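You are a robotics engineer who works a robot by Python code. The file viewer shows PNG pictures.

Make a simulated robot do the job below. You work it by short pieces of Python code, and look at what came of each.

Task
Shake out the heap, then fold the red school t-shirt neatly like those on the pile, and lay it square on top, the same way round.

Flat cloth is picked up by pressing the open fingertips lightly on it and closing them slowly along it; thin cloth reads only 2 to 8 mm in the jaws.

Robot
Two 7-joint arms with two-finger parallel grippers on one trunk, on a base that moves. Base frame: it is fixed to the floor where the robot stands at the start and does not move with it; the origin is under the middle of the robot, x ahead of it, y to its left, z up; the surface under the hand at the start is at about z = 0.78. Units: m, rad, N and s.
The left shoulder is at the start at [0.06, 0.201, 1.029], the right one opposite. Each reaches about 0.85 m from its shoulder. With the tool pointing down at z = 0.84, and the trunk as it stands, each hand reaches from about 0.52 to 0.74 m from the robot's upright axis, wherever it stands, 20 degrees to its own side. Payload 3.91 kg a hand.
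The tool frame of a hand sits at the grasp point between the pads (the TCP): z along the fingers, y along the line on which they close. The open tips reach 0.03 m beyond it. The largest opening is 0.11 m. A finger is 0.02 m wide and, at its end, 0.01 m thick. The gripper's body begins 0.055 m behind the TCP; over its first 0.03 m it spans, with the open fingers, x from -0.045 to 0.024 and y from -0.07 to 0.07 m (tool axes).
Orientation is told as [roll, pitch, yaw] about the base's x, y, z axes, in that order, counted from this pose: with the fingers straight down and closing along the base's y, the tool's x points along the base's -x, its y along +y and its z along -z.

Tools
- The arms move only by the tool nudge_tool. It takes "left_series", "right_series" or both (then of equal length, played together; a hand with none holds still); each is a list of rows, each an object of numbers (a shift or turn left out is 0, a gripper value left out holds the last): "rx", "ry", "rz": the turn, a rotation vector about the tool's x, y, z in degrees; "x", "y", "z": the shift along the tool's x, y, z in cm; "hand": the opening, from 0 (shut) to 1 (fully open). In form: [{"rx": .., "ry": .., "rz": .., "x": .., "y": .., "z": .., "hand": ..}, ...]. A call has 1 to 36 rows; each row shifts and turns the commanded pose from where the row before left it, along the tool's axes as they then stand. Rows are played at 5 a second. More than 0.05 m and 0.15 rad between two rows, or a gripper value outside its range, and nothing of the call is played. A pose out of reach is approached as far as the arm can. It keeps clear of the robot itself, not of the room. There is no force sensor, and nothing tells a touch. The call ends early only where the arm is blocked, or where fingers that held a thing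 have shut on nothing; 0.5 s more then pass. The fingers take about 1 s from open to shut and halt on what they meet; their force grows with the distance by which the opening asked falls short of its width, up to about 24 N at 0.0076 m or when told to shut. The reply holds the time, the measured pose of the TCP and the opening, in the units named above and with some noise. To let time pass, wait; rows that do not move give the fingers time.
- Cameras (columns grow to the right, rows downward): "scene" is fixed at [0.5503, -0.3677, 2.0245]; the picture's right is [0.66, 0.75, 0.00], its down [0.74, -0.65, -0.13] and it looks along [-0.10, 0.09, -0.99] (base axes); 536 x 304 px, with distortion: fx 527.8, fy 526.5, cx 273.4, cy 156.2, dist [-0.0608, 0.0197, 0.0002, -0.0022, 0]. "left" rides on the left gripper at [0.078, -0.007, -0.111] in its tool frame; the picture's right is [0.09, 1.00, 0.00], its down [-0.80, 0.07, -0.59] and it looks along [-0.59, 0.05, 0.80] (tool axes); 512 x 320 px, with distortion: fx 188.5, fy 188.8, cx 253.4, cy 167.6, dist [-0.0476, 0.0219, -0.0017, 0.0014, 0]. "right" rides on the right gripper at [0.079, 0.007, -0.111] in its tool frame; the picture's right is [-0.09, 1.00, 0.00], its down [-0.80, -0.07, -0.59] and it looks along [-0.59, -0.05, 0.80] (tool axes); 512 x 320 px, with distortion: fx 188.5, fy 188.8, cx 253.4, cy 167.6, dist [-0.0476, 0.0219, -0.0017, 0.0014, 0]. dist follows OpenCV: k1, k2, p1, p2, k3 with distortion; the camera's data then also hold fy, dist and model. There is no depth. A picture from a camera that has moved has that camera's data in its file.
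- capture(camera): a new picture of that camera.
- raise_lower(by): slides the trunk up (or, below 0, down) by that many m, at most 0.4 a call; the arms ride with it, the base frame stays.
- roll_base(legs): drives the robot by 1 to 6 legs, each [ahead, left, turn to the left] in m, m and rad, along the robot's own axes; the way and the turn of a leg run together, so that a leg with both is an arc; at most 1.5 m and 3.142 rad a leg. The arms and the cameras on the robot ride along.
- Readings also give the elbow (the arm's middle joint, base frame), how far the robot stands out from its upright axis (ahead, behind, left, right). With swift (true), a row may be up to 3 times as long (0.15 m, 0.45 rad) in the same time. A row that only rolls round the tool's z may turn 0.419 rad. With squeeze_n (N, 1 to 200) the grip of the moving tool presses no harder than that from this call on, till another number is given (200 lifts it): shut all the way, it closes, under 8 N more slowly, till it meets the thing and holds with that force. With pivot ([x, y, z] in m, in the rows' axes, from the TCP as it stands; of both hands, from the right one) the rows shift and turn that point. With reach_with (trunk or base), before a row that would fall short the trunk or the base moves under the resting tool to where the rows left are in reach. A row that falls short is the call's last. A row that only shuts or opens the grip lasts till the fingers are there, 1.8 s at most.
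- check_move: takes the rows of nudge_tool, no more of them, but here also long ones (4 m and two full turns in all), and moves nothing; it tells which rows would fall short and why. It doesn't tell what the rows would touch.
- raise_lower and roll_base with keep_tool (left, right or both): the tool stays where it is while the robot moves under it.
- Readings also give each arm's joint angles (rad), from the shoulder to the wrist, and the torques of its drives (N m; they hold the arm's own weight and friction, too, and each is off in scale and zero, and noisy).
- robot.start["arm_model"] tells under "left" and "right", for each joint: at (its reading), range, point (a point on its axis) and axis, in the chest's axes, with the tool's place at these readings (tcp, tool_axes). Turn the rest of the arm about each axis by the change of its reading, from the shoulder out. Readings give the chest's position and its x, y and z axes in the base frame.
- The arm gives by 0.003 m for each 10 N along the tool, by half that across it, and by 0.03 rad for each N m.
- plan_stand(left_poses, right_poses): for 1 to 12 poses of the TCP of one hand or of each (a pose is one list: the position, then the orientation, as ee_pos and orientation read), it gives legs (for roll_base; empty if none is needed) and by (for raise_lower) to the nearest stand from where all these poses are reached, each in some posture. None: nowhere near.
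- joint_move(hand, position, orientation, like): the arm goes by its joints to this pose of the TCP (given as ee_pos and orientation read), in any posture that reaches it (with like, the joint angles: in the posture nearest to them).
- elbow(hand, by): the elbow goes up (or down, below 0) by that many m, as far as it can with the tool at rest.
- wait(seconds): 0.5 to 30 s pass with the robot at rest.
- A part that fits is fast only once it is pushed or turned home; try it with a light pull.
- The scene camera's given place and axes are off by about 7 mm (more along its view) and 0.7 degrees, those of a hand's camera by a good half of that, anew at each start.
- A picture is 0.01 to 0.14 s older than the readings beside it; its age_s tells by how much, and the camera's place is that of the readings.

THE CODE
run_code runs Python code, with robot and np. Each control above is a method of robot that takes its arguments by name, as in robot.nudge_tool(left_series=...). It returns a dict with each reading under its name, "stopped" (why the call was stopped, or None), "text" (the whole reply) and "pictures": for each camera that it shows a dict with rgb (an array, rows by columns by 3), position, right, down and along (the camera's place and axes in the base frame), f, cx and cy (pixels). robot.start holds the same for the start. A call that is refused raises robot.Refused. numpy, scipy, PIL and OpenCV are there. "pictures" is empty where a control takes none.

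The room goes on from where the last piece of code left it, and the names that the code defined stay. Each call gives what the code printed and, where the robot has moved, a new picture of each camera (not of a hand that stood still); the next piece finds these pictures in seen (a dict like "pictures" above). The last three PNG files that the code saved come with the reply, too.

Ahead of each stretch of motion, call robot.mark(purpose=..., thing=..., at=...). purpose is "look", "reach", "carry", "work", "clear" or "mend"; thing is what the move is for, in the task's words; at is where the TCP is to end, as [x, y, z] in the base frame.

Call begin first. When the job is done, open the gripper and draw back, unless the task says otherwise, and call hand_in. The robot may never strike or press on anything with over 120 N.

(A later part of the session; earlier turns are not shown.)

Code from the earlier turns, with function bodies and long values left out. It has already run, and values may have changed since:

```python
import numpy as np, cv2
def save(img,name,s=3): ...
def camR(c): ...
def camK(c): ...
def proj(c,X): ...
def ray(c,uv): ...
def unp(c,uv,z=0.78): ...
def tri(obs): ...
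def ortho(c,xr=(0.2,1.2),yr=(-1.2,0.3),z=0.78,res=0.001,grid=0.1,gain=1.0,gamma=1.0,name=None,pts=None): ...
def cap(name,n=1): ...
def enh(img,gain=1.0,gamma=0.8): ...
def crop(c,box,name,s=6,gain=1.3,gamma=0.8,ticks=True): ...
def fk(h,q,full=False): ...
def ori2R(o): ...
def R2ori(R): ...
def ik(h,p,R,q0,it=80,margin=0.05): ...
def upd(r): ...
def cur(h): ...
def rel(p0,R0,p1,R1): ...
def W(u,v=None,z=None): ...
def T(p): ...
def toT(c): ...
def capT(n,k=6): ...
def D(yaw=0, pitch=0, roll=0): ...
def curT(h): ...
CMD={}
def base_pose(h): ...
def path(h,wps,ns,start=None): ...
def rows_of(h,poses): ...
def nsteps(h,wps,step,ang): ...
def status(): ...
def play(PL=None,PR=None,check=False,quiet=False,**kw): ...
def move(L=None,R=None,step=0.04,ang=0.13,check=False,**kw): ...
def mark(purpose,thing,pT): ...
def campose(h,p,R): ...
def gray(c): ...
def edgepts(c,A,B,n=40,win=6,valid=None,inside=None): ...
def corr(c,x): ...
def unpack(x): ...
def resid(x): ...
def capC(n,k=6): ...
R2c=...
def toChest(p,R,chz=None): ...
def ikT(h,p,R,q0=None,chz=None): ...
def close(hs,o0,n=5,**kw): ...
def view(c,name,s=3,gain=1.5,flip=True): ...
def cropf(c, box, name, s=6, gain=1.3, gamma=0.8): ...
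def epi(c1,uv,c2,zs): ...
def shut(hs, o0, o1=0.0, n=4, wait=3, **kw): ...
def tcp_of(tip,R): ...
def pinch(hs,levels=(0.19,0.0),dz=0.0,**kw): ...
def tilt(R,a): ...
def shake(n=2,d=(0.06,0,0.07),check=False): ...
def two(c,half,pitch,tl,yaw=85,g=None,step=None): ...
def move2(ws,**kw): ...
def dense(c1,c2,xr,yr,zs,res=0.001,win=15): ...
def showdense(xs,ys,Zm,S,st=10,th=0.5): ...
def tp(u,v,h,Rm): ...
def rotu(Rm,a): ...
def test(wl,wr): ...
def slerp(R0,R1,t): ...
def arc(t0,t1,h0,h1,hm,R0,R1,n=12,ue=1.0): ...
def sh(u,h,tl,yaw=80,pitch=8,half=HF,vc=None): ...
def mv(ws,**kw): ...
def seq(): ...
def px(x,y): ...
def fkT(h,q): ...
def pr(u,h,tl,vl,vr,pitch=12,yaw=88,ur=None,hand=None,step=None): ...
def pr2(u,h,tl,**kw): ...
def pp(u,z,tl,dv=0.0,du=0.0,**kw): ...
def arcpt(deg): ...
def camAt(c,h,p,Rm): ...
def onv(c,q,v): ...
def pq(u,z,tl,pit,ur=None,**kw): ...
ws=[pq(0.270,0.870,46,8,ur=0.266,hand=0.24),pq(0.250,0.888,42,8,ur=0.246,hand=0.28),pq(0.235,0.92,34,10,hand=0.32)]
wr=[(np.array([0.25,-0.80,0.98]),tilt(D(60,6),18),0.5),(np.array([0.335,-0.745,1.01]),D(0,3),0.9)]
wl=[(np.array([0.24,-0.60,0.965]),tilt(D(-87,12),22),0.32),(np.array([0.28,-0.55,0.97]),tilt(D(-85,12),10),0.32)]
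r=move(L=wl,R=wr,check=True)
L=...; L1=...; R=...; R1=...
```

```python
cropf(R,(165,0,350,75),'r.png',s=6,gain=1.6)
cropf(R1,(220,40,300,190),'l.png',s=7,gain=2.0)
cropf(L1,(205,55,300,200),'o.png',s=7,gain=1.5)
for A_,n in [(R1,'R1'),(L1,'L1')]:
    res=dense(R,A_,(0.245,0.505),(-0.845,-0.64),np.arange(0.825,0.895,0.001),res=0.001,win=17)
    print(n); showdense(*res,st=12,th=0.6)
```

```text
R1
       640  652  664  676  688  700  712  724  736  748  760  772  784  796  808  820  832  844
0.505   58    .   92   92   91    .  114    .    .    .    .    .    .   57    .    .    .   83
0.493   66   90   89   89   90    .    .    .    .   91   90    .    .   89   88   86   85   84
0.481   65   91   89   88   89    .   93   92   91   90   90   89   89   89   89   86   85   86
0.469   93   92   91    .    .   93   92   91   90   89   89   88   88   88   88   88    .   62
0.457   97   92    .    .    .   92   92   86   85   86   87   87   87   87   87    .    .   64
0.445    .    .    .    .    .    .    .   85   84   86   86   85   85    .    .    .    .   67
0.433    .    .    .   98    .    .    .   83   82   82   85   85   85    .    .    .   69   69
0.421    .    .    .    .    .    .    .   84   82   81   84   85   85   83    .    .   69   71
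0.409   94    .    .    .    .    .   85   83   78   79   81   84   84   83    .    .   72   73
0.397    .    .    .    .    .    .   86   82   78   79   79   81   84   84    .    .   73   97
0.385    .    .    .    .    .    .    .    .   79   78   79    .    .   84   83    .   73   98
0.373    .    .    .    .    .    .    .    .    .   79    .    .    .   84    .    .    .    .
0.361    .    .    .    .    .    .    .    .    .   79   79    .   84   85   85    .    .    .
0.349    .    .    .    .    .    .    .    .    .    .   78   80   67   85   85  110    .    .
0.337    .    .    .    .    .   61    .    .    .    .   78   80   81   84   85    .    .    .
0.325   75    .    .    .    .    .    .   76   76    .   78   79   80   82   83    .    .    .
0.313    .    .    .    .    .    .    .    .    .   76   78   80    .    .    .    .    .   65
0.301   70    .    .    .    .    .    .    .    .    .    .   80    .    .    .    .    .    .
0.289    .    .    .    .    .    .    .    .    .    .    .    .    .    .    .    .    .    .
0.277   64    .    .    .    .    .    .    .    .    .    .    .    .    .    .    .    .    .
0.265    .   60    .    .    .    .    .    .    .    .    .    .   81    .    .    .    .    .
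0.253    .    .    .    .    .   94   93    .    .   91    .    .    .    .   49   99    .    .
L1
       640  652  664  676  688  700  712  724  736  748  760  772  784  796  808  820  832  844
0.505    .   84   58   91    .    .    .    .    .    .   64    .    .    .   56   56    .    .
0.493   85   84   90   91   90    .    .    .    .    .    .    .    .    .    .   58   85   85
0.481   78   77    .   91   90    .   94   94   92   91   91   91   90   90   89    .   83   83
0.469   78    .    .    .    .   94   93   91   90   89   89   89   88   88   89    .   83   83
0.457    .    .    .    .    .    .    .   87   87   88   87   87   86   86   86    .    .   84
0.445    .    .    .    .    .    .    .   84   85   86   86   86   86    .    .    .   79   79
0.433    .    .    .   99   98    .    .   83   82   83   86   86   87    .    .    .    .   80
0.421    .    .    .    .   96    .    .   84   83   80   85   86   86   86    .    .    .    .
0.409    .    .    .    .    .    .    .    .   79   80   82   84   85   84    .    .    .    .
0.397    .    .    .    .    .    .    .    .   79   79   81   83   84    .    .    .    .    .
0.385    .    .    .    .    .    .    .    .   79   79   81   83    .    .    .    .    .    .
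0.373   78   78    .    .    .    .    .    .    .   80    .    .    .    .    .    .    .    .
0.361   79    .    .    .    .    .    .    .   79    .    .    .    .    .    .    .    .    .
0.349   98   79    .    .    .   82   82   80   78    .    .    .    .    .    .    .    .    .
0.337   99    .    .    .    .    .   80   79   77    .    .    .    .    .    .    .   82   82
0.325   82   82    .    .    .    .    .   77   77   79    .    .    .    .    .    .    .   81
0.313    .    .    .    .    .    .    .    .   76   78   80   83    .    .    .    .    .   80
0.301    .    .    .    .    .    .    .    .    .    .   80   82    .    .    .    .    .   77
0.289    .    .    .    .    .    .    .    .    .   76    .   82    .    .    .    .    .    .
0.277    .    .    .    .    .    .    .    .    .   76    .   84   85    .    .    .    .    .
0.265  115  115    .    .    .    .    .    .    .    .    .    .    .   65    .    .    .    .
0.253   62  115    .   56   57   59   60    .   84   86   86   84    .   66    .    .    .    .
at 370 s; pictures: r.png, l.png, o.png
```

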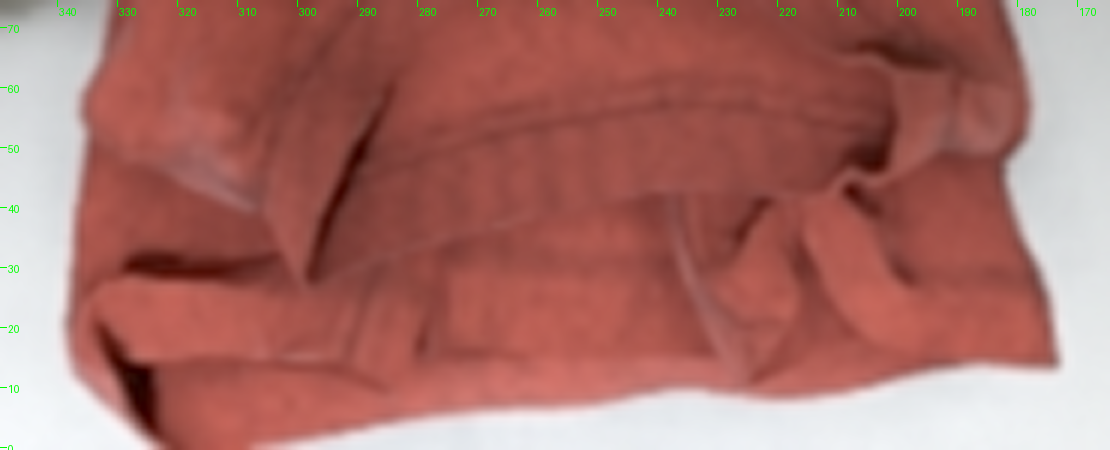

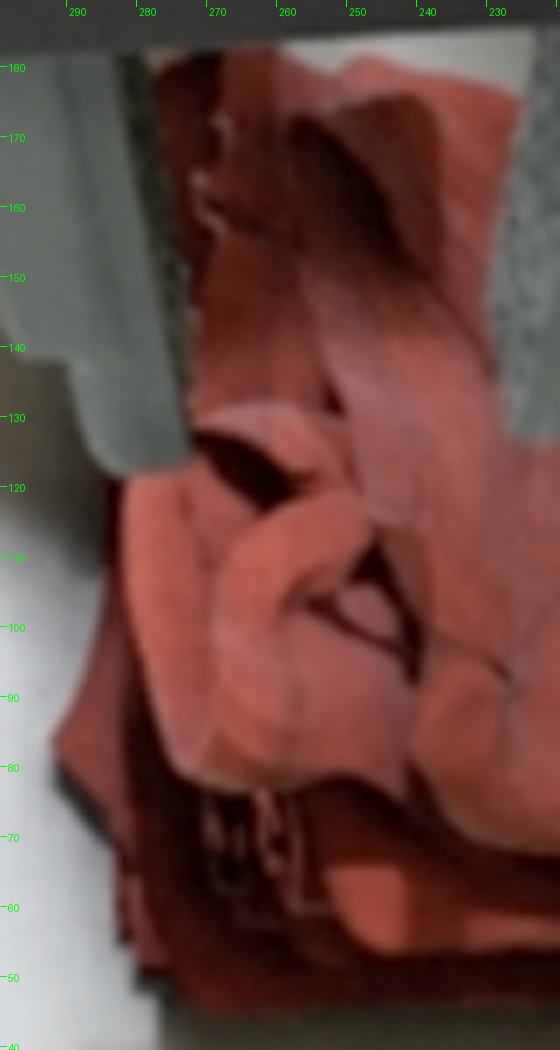

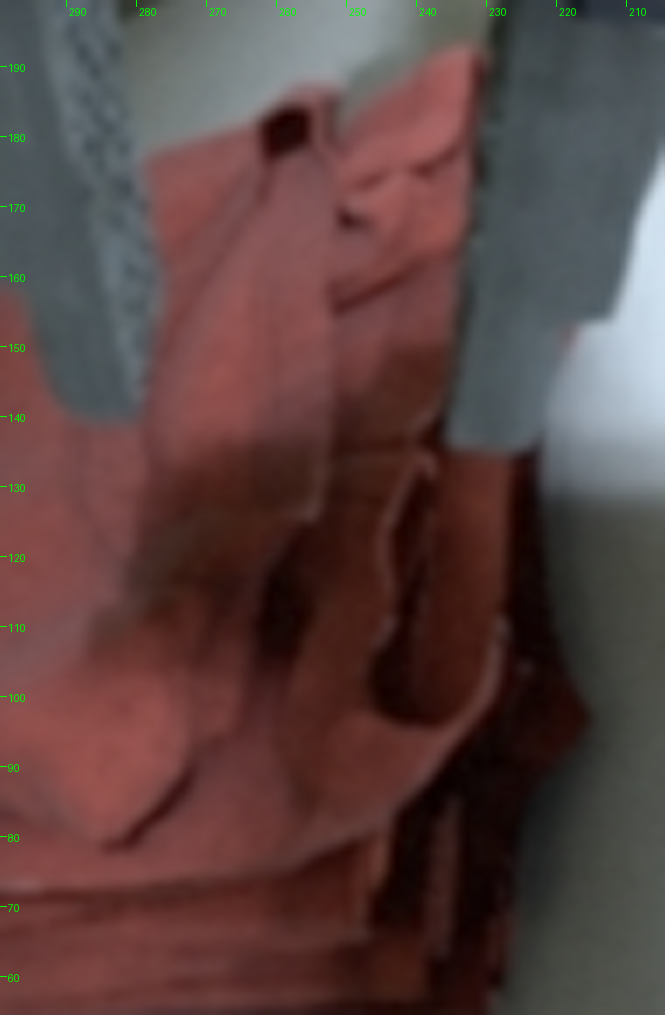

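```python
Rtop=R
mark('reach','fold of the red t-shirt on the pile (to square it)',np.array([0.497,-0.755,0.88]))
upd(robot.roll_base(legs=[[0.105,0,0]])); CMD.clear(); status()
RA=tilt(D(88,6),-4)
def tz(u,v,z,Rm): return tcp_of(np.array([u,v,z]),Rm)
wr=[(tz(0.496,-0.757,0.895,RA),RA,0.38)]
r=move(R=wr+[(tz(0.496,-0.757,0.85,RA),RA,0.38),(tz(0.512,-0.752,0.855,RA),RA,0.38)],check=True); print(r['text'][:300])
if 'every row' in r['text']:
    move(R=wr)
    L=capC('left',k=6); R=capC('right',k=6)
    view(L,'l.png',s=2,gain=1.6); view(R,'r.png',s=2,gain=1.8)
```

```text
left pT [ 0.3873 -0.5493  0.9702] ypr [-87.4  12.6  10.2] open 0.0356 q [0.41, 0.73, 0.717, 1.607, -0.805, 0.923, -0.92] elb [ 0.11 -0.34  1.28]
right pT [ 0.4424 -0.7462  1.0095] ypr [ 0.2  3.2 -0.1] open 0.0987 q [-0.208, 0.965, 0.339, 1.033, -0.642, 1.328, 0.62] elb [ 0.18 -0.92  1.28]
t 371.8 chest [-0.152 -0.711  1.076] stopped None
15 rows: every row is in reach
every row is in reach
left pT [ 0.3867 -0.5493  0.9706] ypr [-87.4  12.6  10.2] open 0.0356 q [0.41, 0.73, 0.717, 1.609, -0.805, 0.922, -0.918] elb [ 0.11 -0.34  1.28]
right pT [ 0.4975 -0.7602  0.9251] ypr [87.6  5.8  4. ] open 0.0419 q [-0.072, 1.304, 0.55, 0.621, -0.752, 1.459, -1.086] elb [ 0.23 -0.92  1.17]
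t 374.6 chest [-0.153 -0.711  1.076] stopped None
at 375 s; pictures: scene, right, left, l.png, r.png
```

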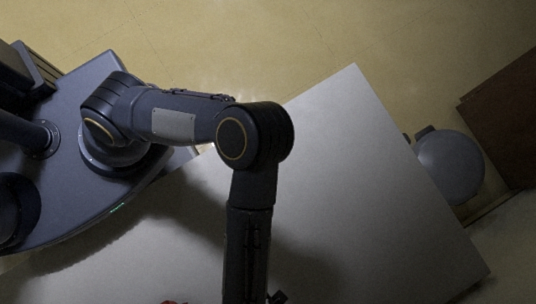

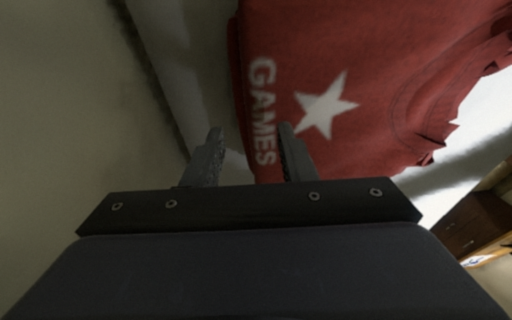

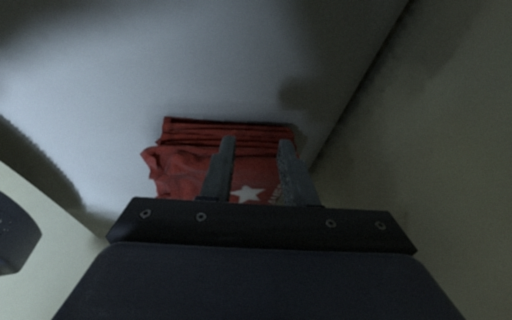

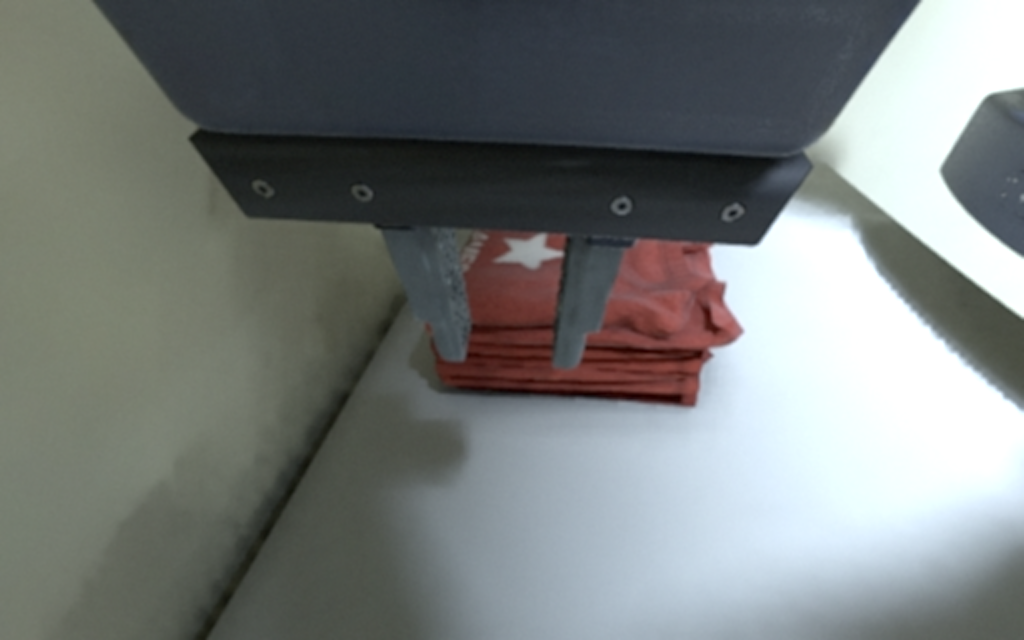

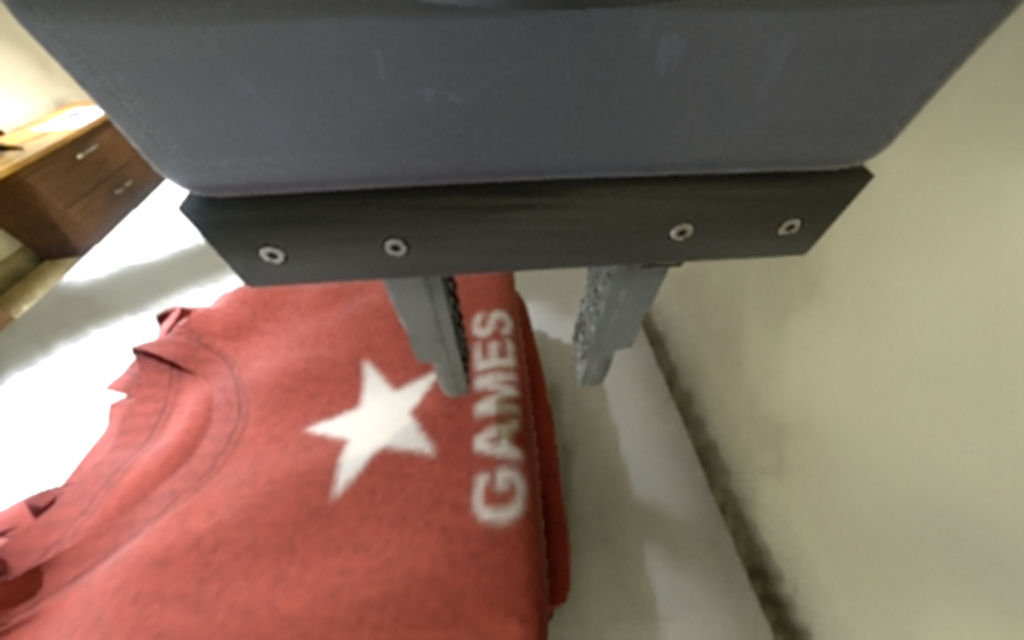

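```python
status()
cS=robot.capture(camera='scene')['pictures']['scene']
cL=robot.capture(camera='left')['pictures']['left']
cR=robot.capture(camera='right')['pictures']['right']
view(cL,'L.png',2,1.8); view(cR,'R.png',2,1.8)
from PIL import Image
Image.fromarray(cS['rgb']).resize((1608,912),Image.LANCZOS).save('S.png')
```

```text
left pT [ 0.3867 -0.5493  0.9706] ypr [-87.4  12.6  10.2] open 0.0356 q [0.41, 0.73, 0.717, 1.609, -0.805, 0.922, -0.918] elb [ 0.11 -0.34  1.28]
right pT [ 0.4975 -0.7602  0.9251] ypr [87.6  5.8  4. ] open 0.0419 q [-0.072, 1.304, 0.55, 0.621, -0.752, 1.459, -1.086] elb [ 0.23 -0.92  1.17]
t 374.6 chest [-0.153 -0.711  1.076] stopped None
at 375 s; pictures: L.png, R.png, S.png
```

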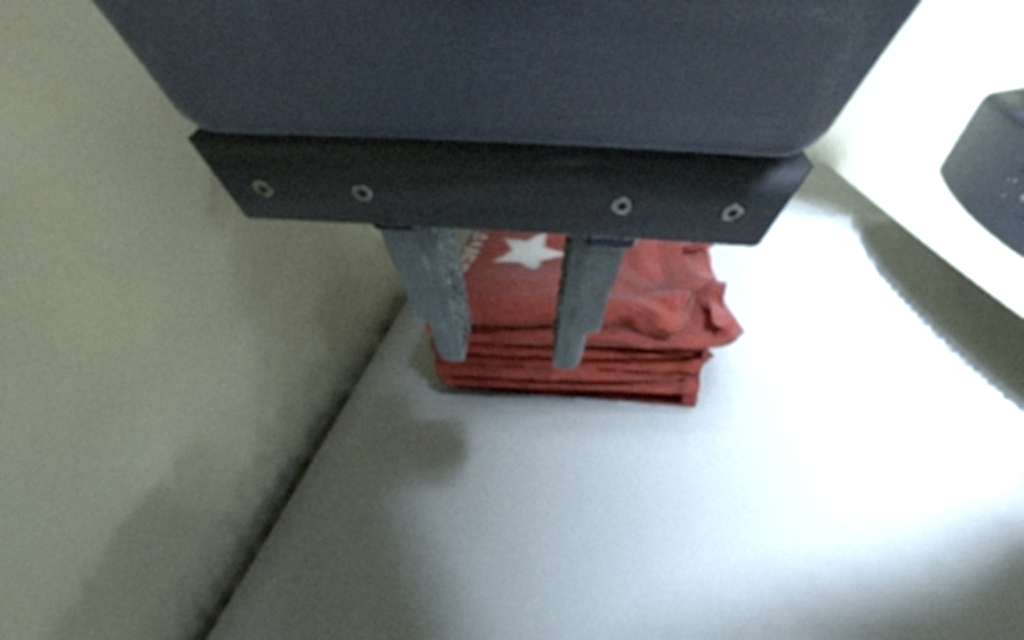

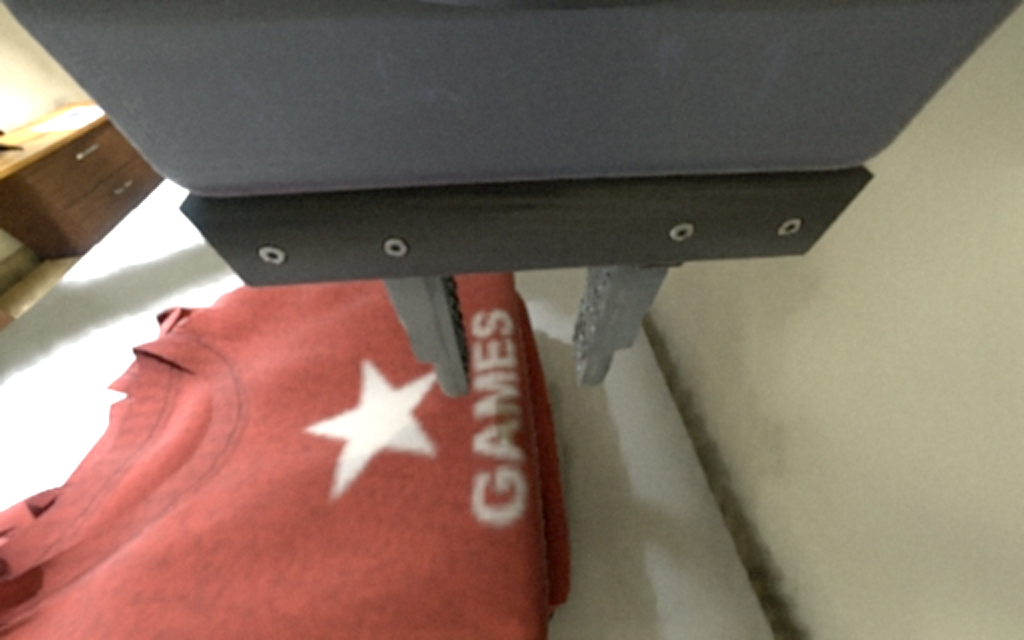

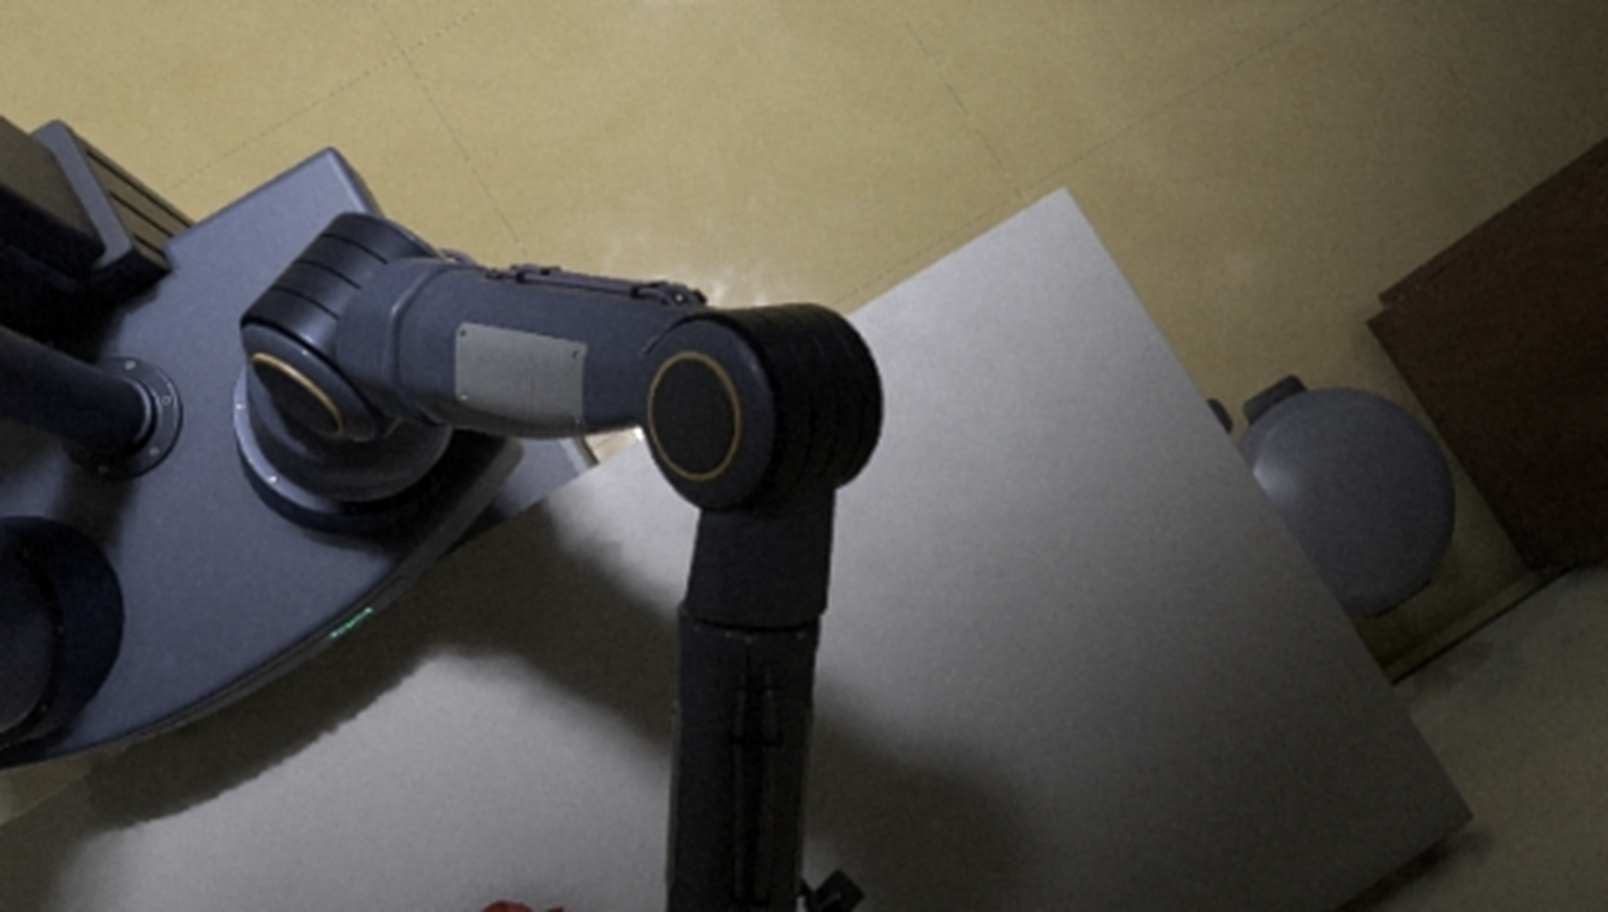

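```python
a=ortho(R2c,xr=(0.22,0.56),yr=(-0.90,-0.60),z=0.838,res=0.0004,grid=0.02,gain=1.8)
b=ortho(Rtop,xr=(0.22,0.56),yr=(-0.90,-0.60),z=0.862,res=0.0004,grid=0.02,gain=1.8)
Image.fromarray(np.hstack([a,b])).save('cmp.png')
cL=capC('left',8); cropf(cL,(130,100,310,215),'Lc.png',s=8,gain=1.8)
view(Rtop,'Rt.png',2,1.8)
```

```text
at 375 s; pictures: cmp.png, Lc.png, Rt.png
```

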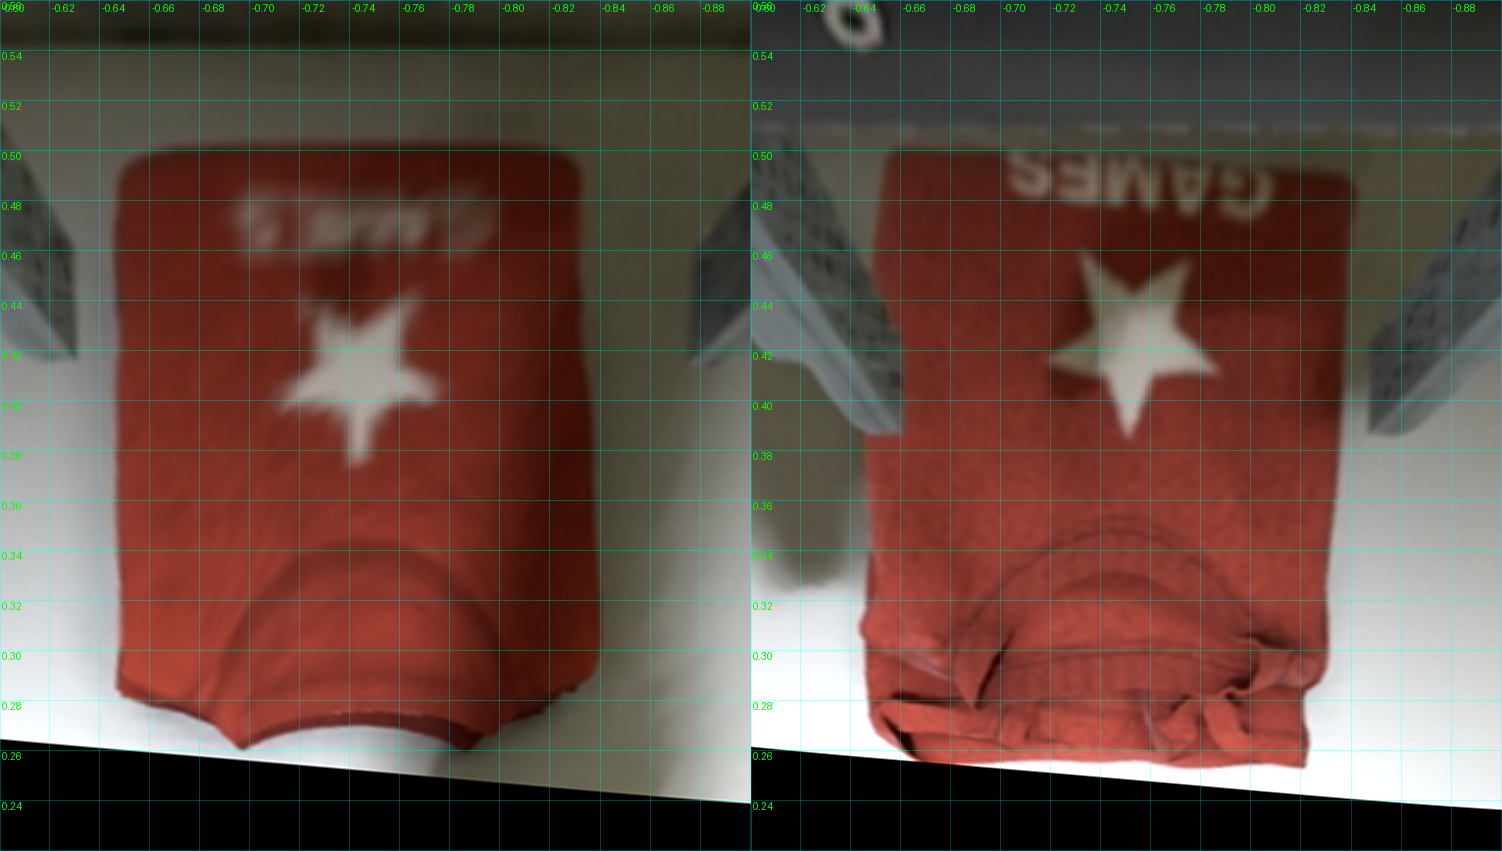

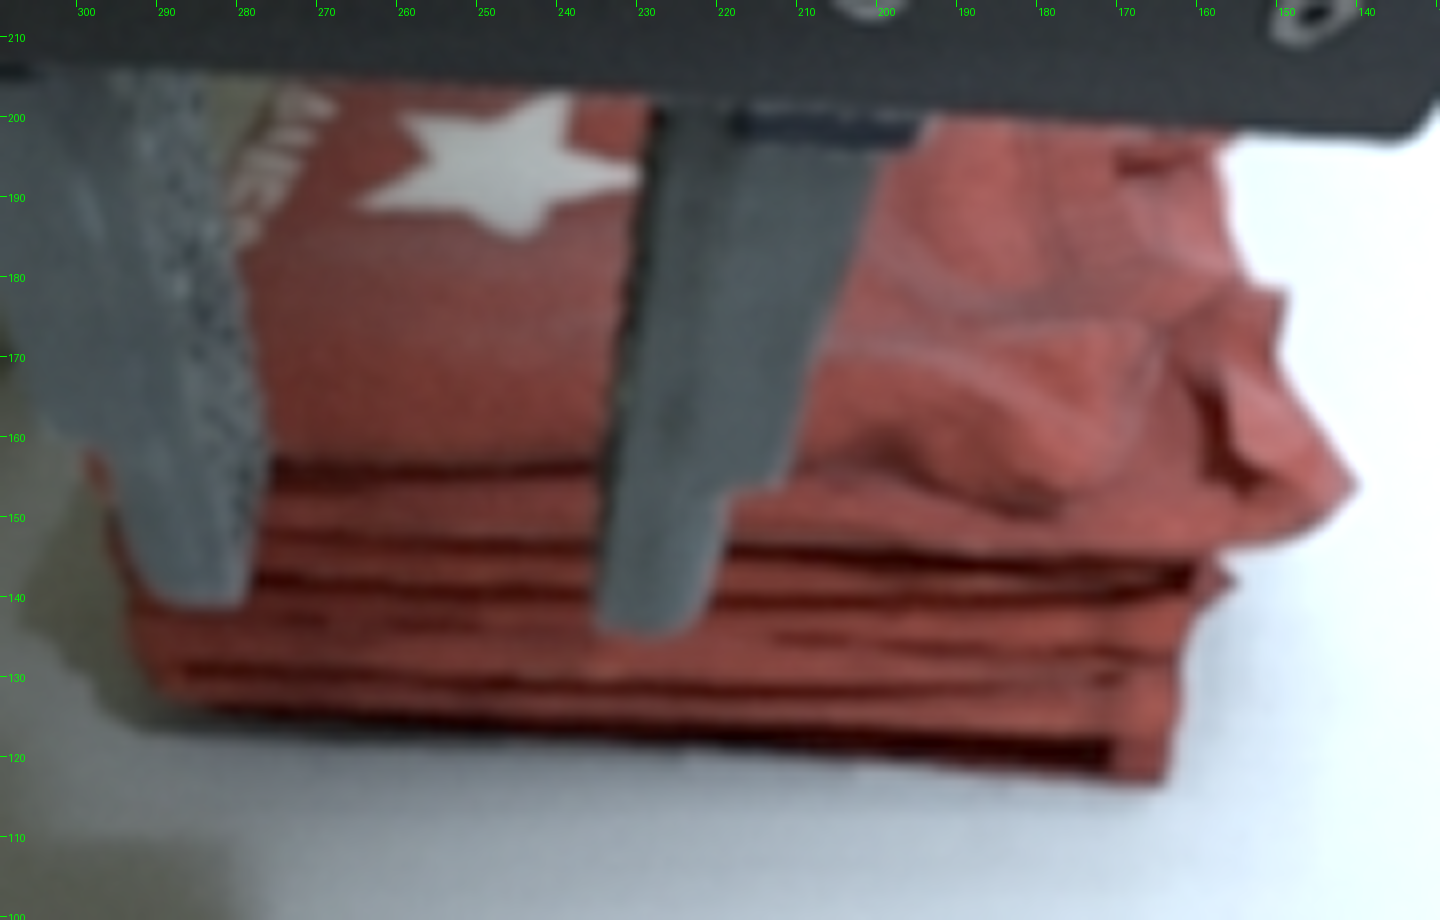

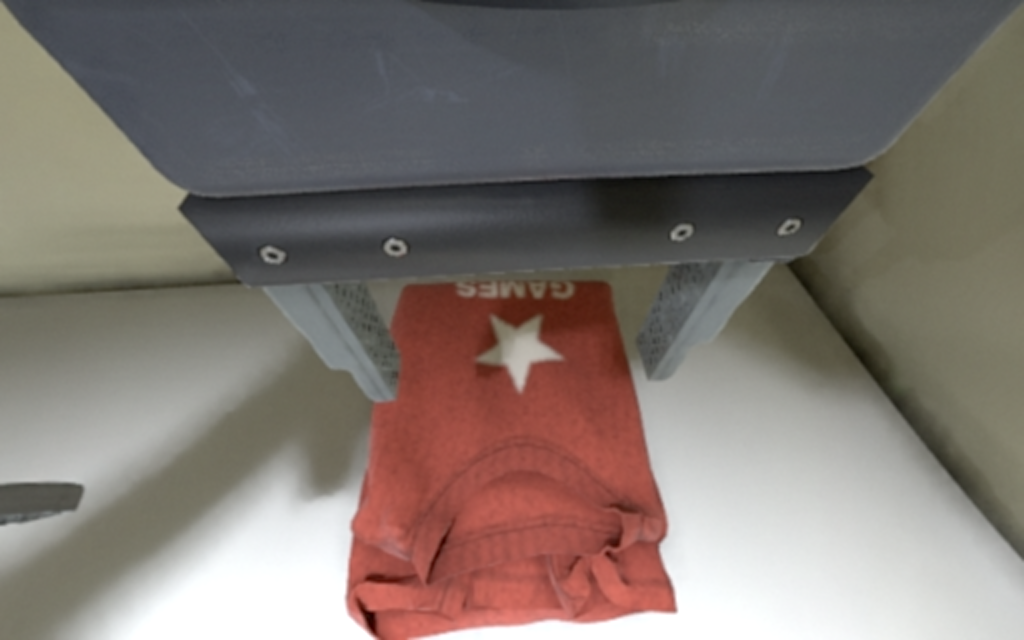

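```python
cR=capC('right',8)
cropf(cR,(200,0,320,200),'a.png',s=6,gain=1.6)
cropf(Rtop,(195,110,325,190),'b.png',s=10,gain=1.8)
print(cR['position'],Rtop['position'])
```

```text
[ 0.4929 -0.8391  1.0254] [ 0.2599 -0.7374  1.1138]
at 375 s; pictures: a.png, b.png
```

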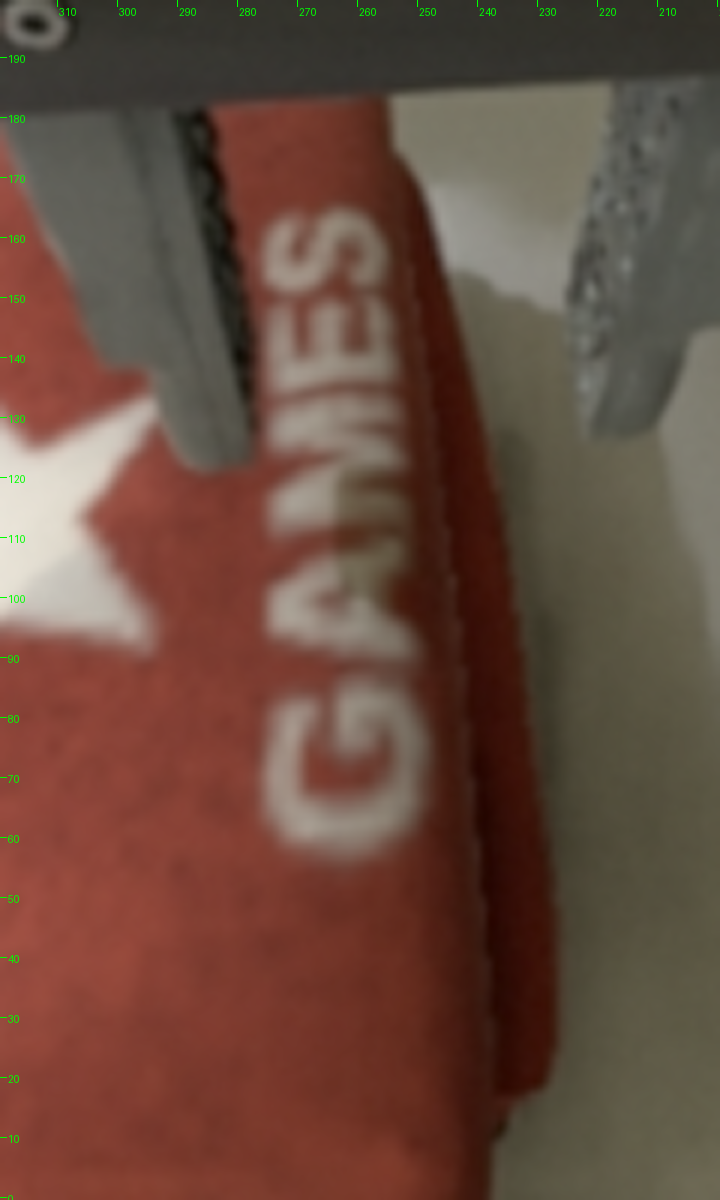

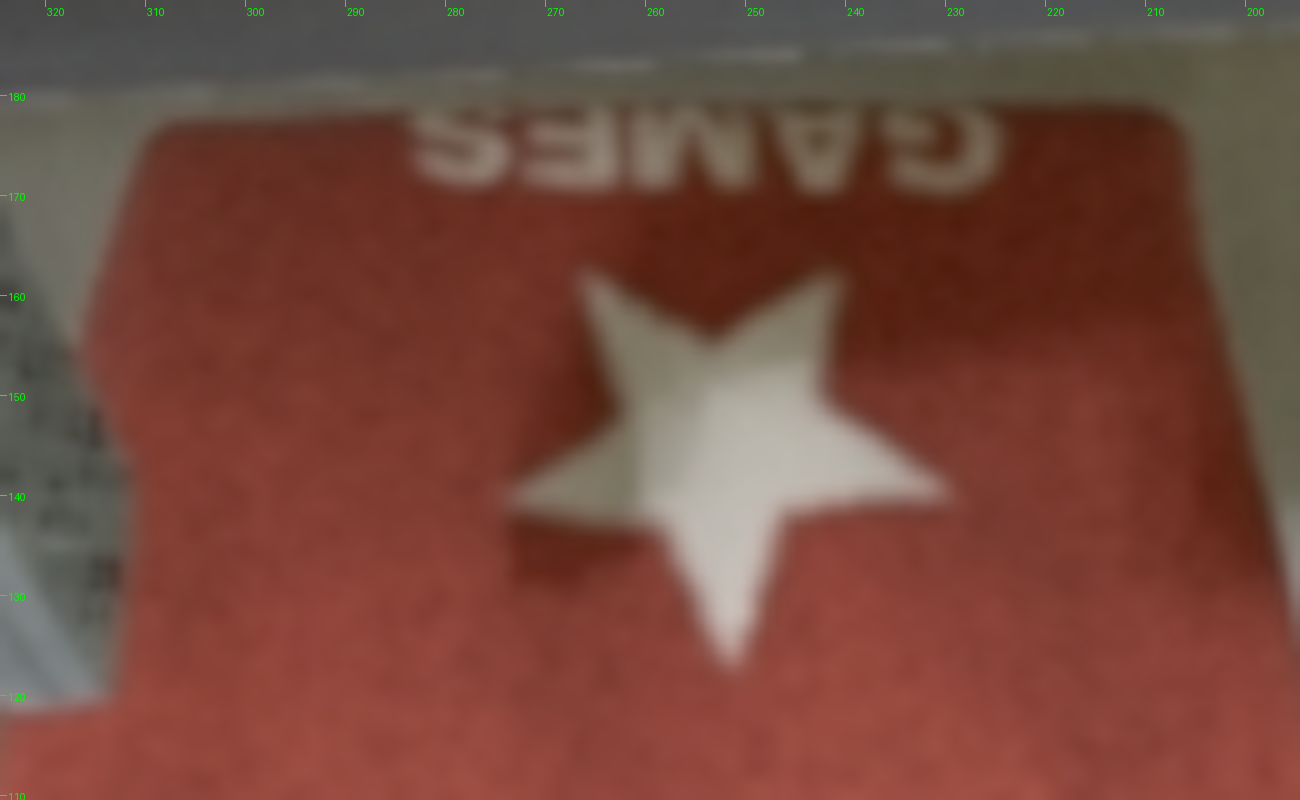

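```python
def onz(c,uv,z):
    d=ray(c,uv)[0]; o=np.array(c['position']); return o+d*(z-o[2])/d[2]
print('G top',tri([(cR,np.array([276,70.])),(Rtop,np.array([230,169.8]))]))
print('S top',tri([(cR,np.array([275.5,157.])),(Rtop,np.array([277.5,170.7]))]))
print('star notch',tri([(cR,np.array([306,113.5])),(Rtop,np.array([253,154.7]))]))
for uv in [(238,10),(240,50),(242,80),(245,110),(249,140),(254,172)]:
    print('fold',uv,np.round(onz(cR,np.array(uv,float),0.857),4))
for uv in [(226.5,25),(226.5,45),(231,80),(235,110),(241,140),(249,168)]:
    print('pile',uv,np.round(onz(cR,np.array(uv,float),0.825),4))
o=ortho(cR,xr=(0.24,0.56),yr=(-0.90,-0.60),z=0.862,res=0.0004,grid=0.02,gain=1.8,name='o.png')
```

```text
G top (array([ 0.4681, -0.7947,  0.8662]), [array([ 0.3, -0.7]), array([0.3, 0.1])])
S top (array([ 0.4726, -0.7128,  0.8726]), [array([ 0.6, -1.3]), array([0.6, 0.6])])
star notch (array([ 0.441 , -0.7524,  0.8643]), [array([ 0.3, -0.7]), array([0.3, 0.2])])
fold (238, 10) [ 0.4917 -0.8341  0.857 ]
fold (240, 50) [ 0.4943 -0.81    0.857 ]
fold (242, 80) [ 0.4962 -0.7878  0.857 ]
fold (245, 110) [ 0.4977 -0.7606  0.857 ]
fold (249, 140) [ 0.4985 -0.7265  0.857 ]
fold (254, 172) [ 0.4987 -0.679   0.857 ]
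pile (226.5, 25) [ 0.5029 -0.8245  0.825 ]
pile (226.5, 45) [ 0.506  -0.8101  0.825 ]
pile (231, 80) [ 0.5078 -0.7796  0.825 ]
pile (235, 110) [ 0.5097 -0.7474  0.825 ]
pile (241, 140) [ 0.5095 -0.7068  0.825 ]
pile (249, 168) [ 0.506  -0.6578  0.825 ]
at 375 s; pictures: o.png
```

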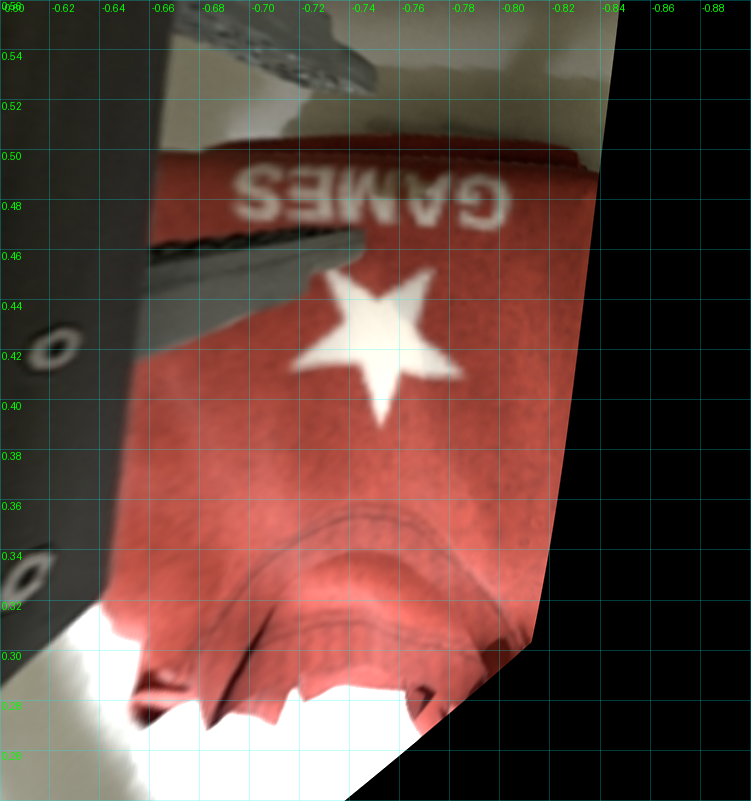

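```python
p1=tz(0.496,-0.757,0.847,RA)
mark('reach','red school t-shirt (its fold)',p1)
r=move(R=[(tz(0.496,-0.757,0.862,RA),RA,0.38,0.02),(p1,RA,0.38,0.008)],quiet=True)
seq=[(tz(0.496-0.012*s,-0.757,0.847,RA),RA,max(0.0,0.38*(1-s))) for s in (0.2,0.4,0.6,0.8,1.0)]
seq+= [seq[-1]]
r=play(None,seq)
cR=capC('right',4); view(cR,'R.png',2,1.8)
cL=capC('left',4); cropf(cL,(130,100,310,215),'Lc.png',s=8,gain=1.8)
print(r['text'][-900:])
```

```text
left pT [ 0.3867 -0.5494  0.9706] ypr [-87.4  12.6  10.2] open 0.0356 q [0.41, 0.73, 0.719, 1.607, -0.805, 0.923, -0.92] elb [ 0.11 -0.34  1.28]
right pT [ 0.4871 -0.7605  0.8793] ypr [87.4  5.7  3.7] open 0.003 q [-0.017, 1.326, 0.565, 0.744, -0.803, 1.346, -1.031] elb [ 0.23 -0.93  1.16]
t 377.0 chest [-0.153 -0.711  1.076] stopped None
time: 377.0
left_ee_pos: [0.672, -0.5526, 0.9706]
left_orientation: [0.178, -0.22, -1.691]
left_opening: 0.0356
left_joint angles: [0.41, 0.73, 0.719, 1.607, -0.805, 0.923, -0.92]
left_joint torques: [-4.27, -14.57, 5.18, -2.94, -0.09, -0.56, -0.07]
left_elbow: [0.433, -0.298, 1.282]
right_ee_pos: [0.7362, -0.7773, 0.8793]
right_orientation: [0.065, -0.099, 1.36]
right_opening: 0.003
right_joint angles: [-0.017, 1.326, 0.565, 0.744, -0.803, 1.346, -1.031]
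right_joint torques: [-6.01, -18.3, 2.95, -2.06, 0.28, 0.38, 0.05]
right_elbow: [0.457, -0.906, 1.155]
right joints allow a turn about the tool's z of: [4.363, -1.92]
trunk travel left (down, up): [-0.521, 0.069]
robot x, y, heading: [0.1083, -0.6203, -0.16]
stands out: [0.71, 0.29, 0.45, 0.3]
chest position: [0.1133, -0.6228, 1.076]
chest axes: [[0.987, -0.1607, -0.0026], [0.1607, 0.987, -0.0005], [0.0027, 0.0, 1.0]]
at 377 s; pictures: scene, right, R.png, Lc.png
```

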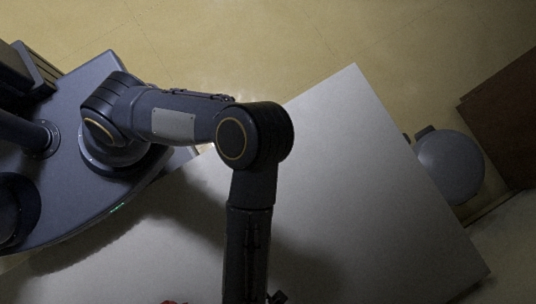

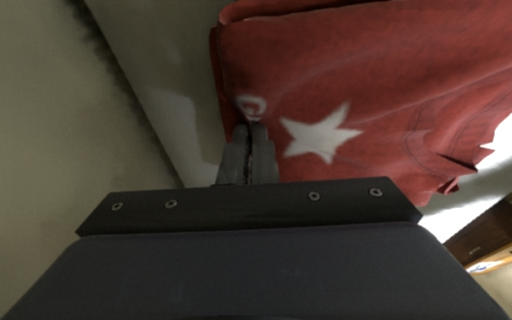

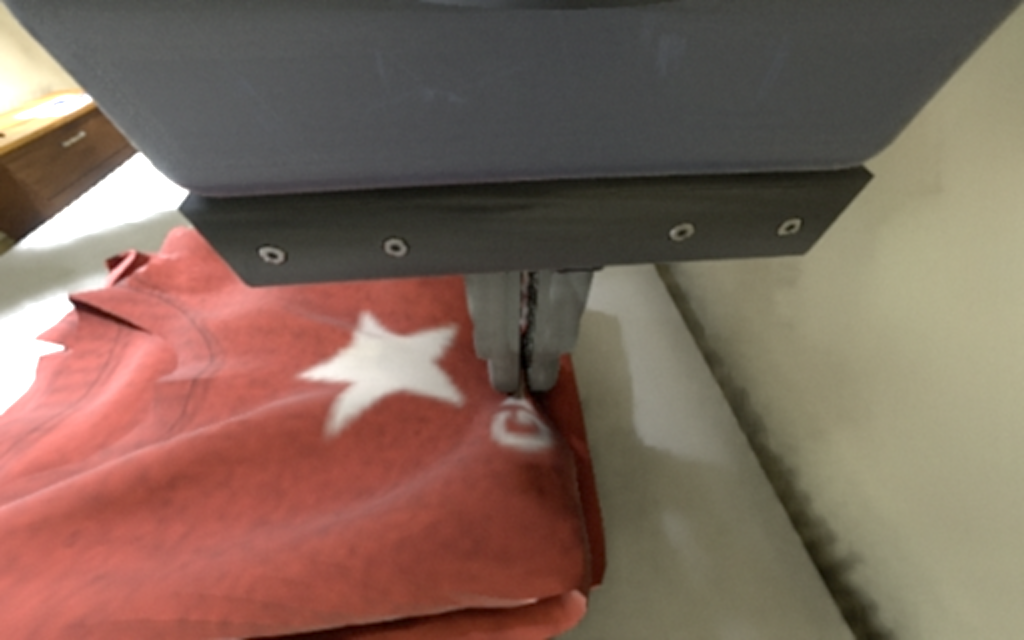

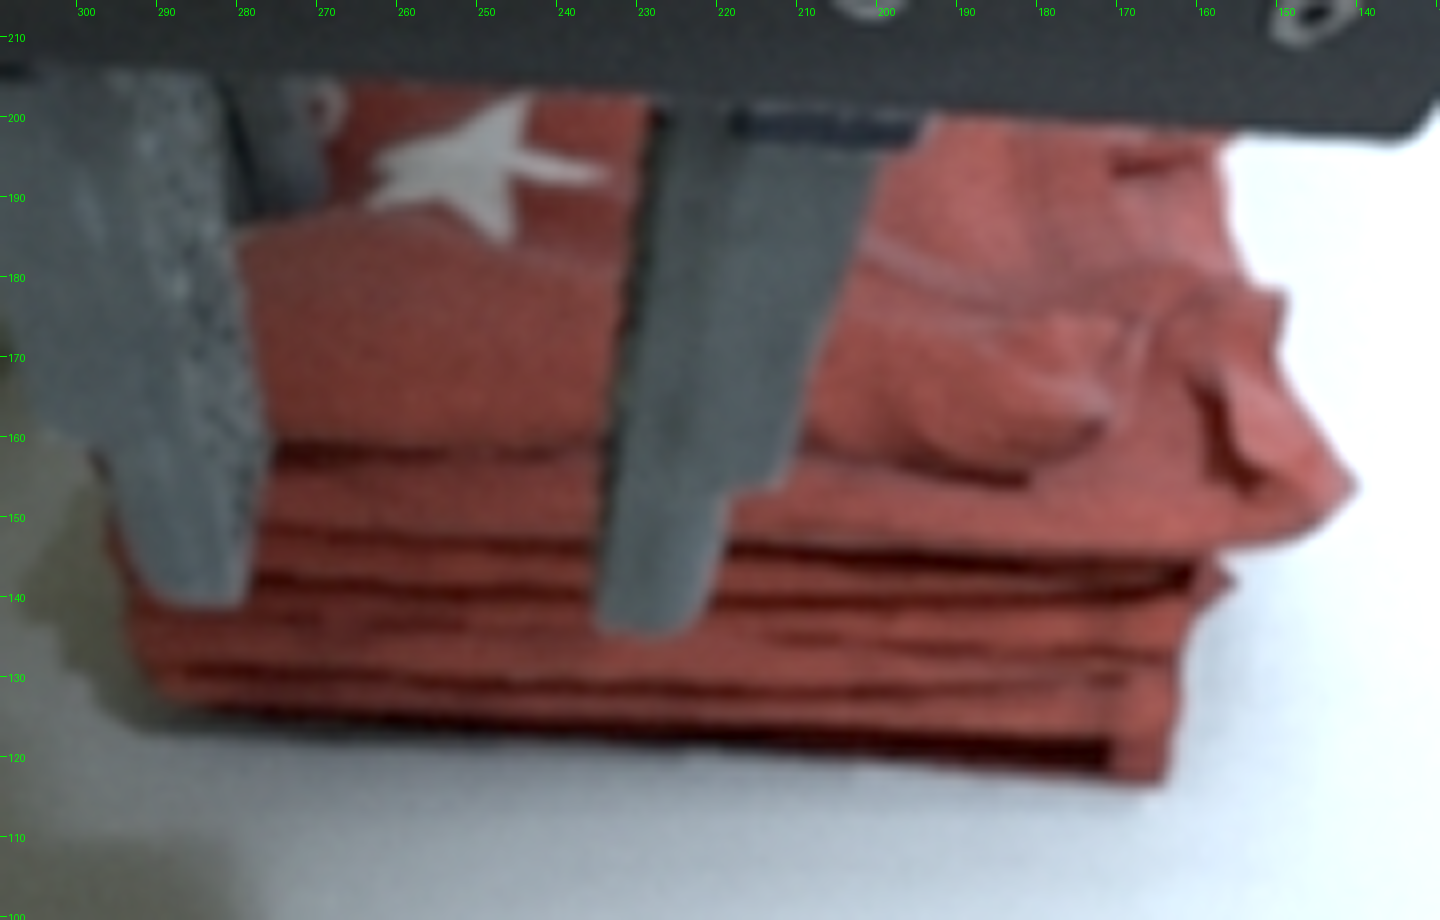

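```python
p2=tz(0.512,-0.753,0.853,RA)
mark('carry','red school t-shirt',p2)
r=move(R=[(tz(0.488,-0.757,0.853,RA),RA,0.0,0.01),(p2,RA,0.0,0.007)])
cR=capC('right',4); view(cR,'R.png',2,1.8)
cL=capC('left',4); cropf(cL,(130,100,310,215),'Lc.png',s=8,gain=1.8)
```

```text
left pT [ 0.3867 -0.5492  0.9707] ypr [-87.4  12.6  10.2] open 0.0356 q [0.41, 0.728, 0.719, 1.607, -0.805, 0.923, -0.918] elb [ 0.11 -0.34  1.28]
right pT [ 0.5136 -0.7559  0.8828] ypr [87.4  5.7  4.1] open 0.0026 q [-0.091, 1.442, 0.564, 0.449, -0.791, 1.466, -1.145] elb [ 0.24 -0.9   1.13]
t 378.5 chest [-0.153 -0.71   1.076] stopped None
at 379 s; pictures: scene, right, R.png, Lc.png
```

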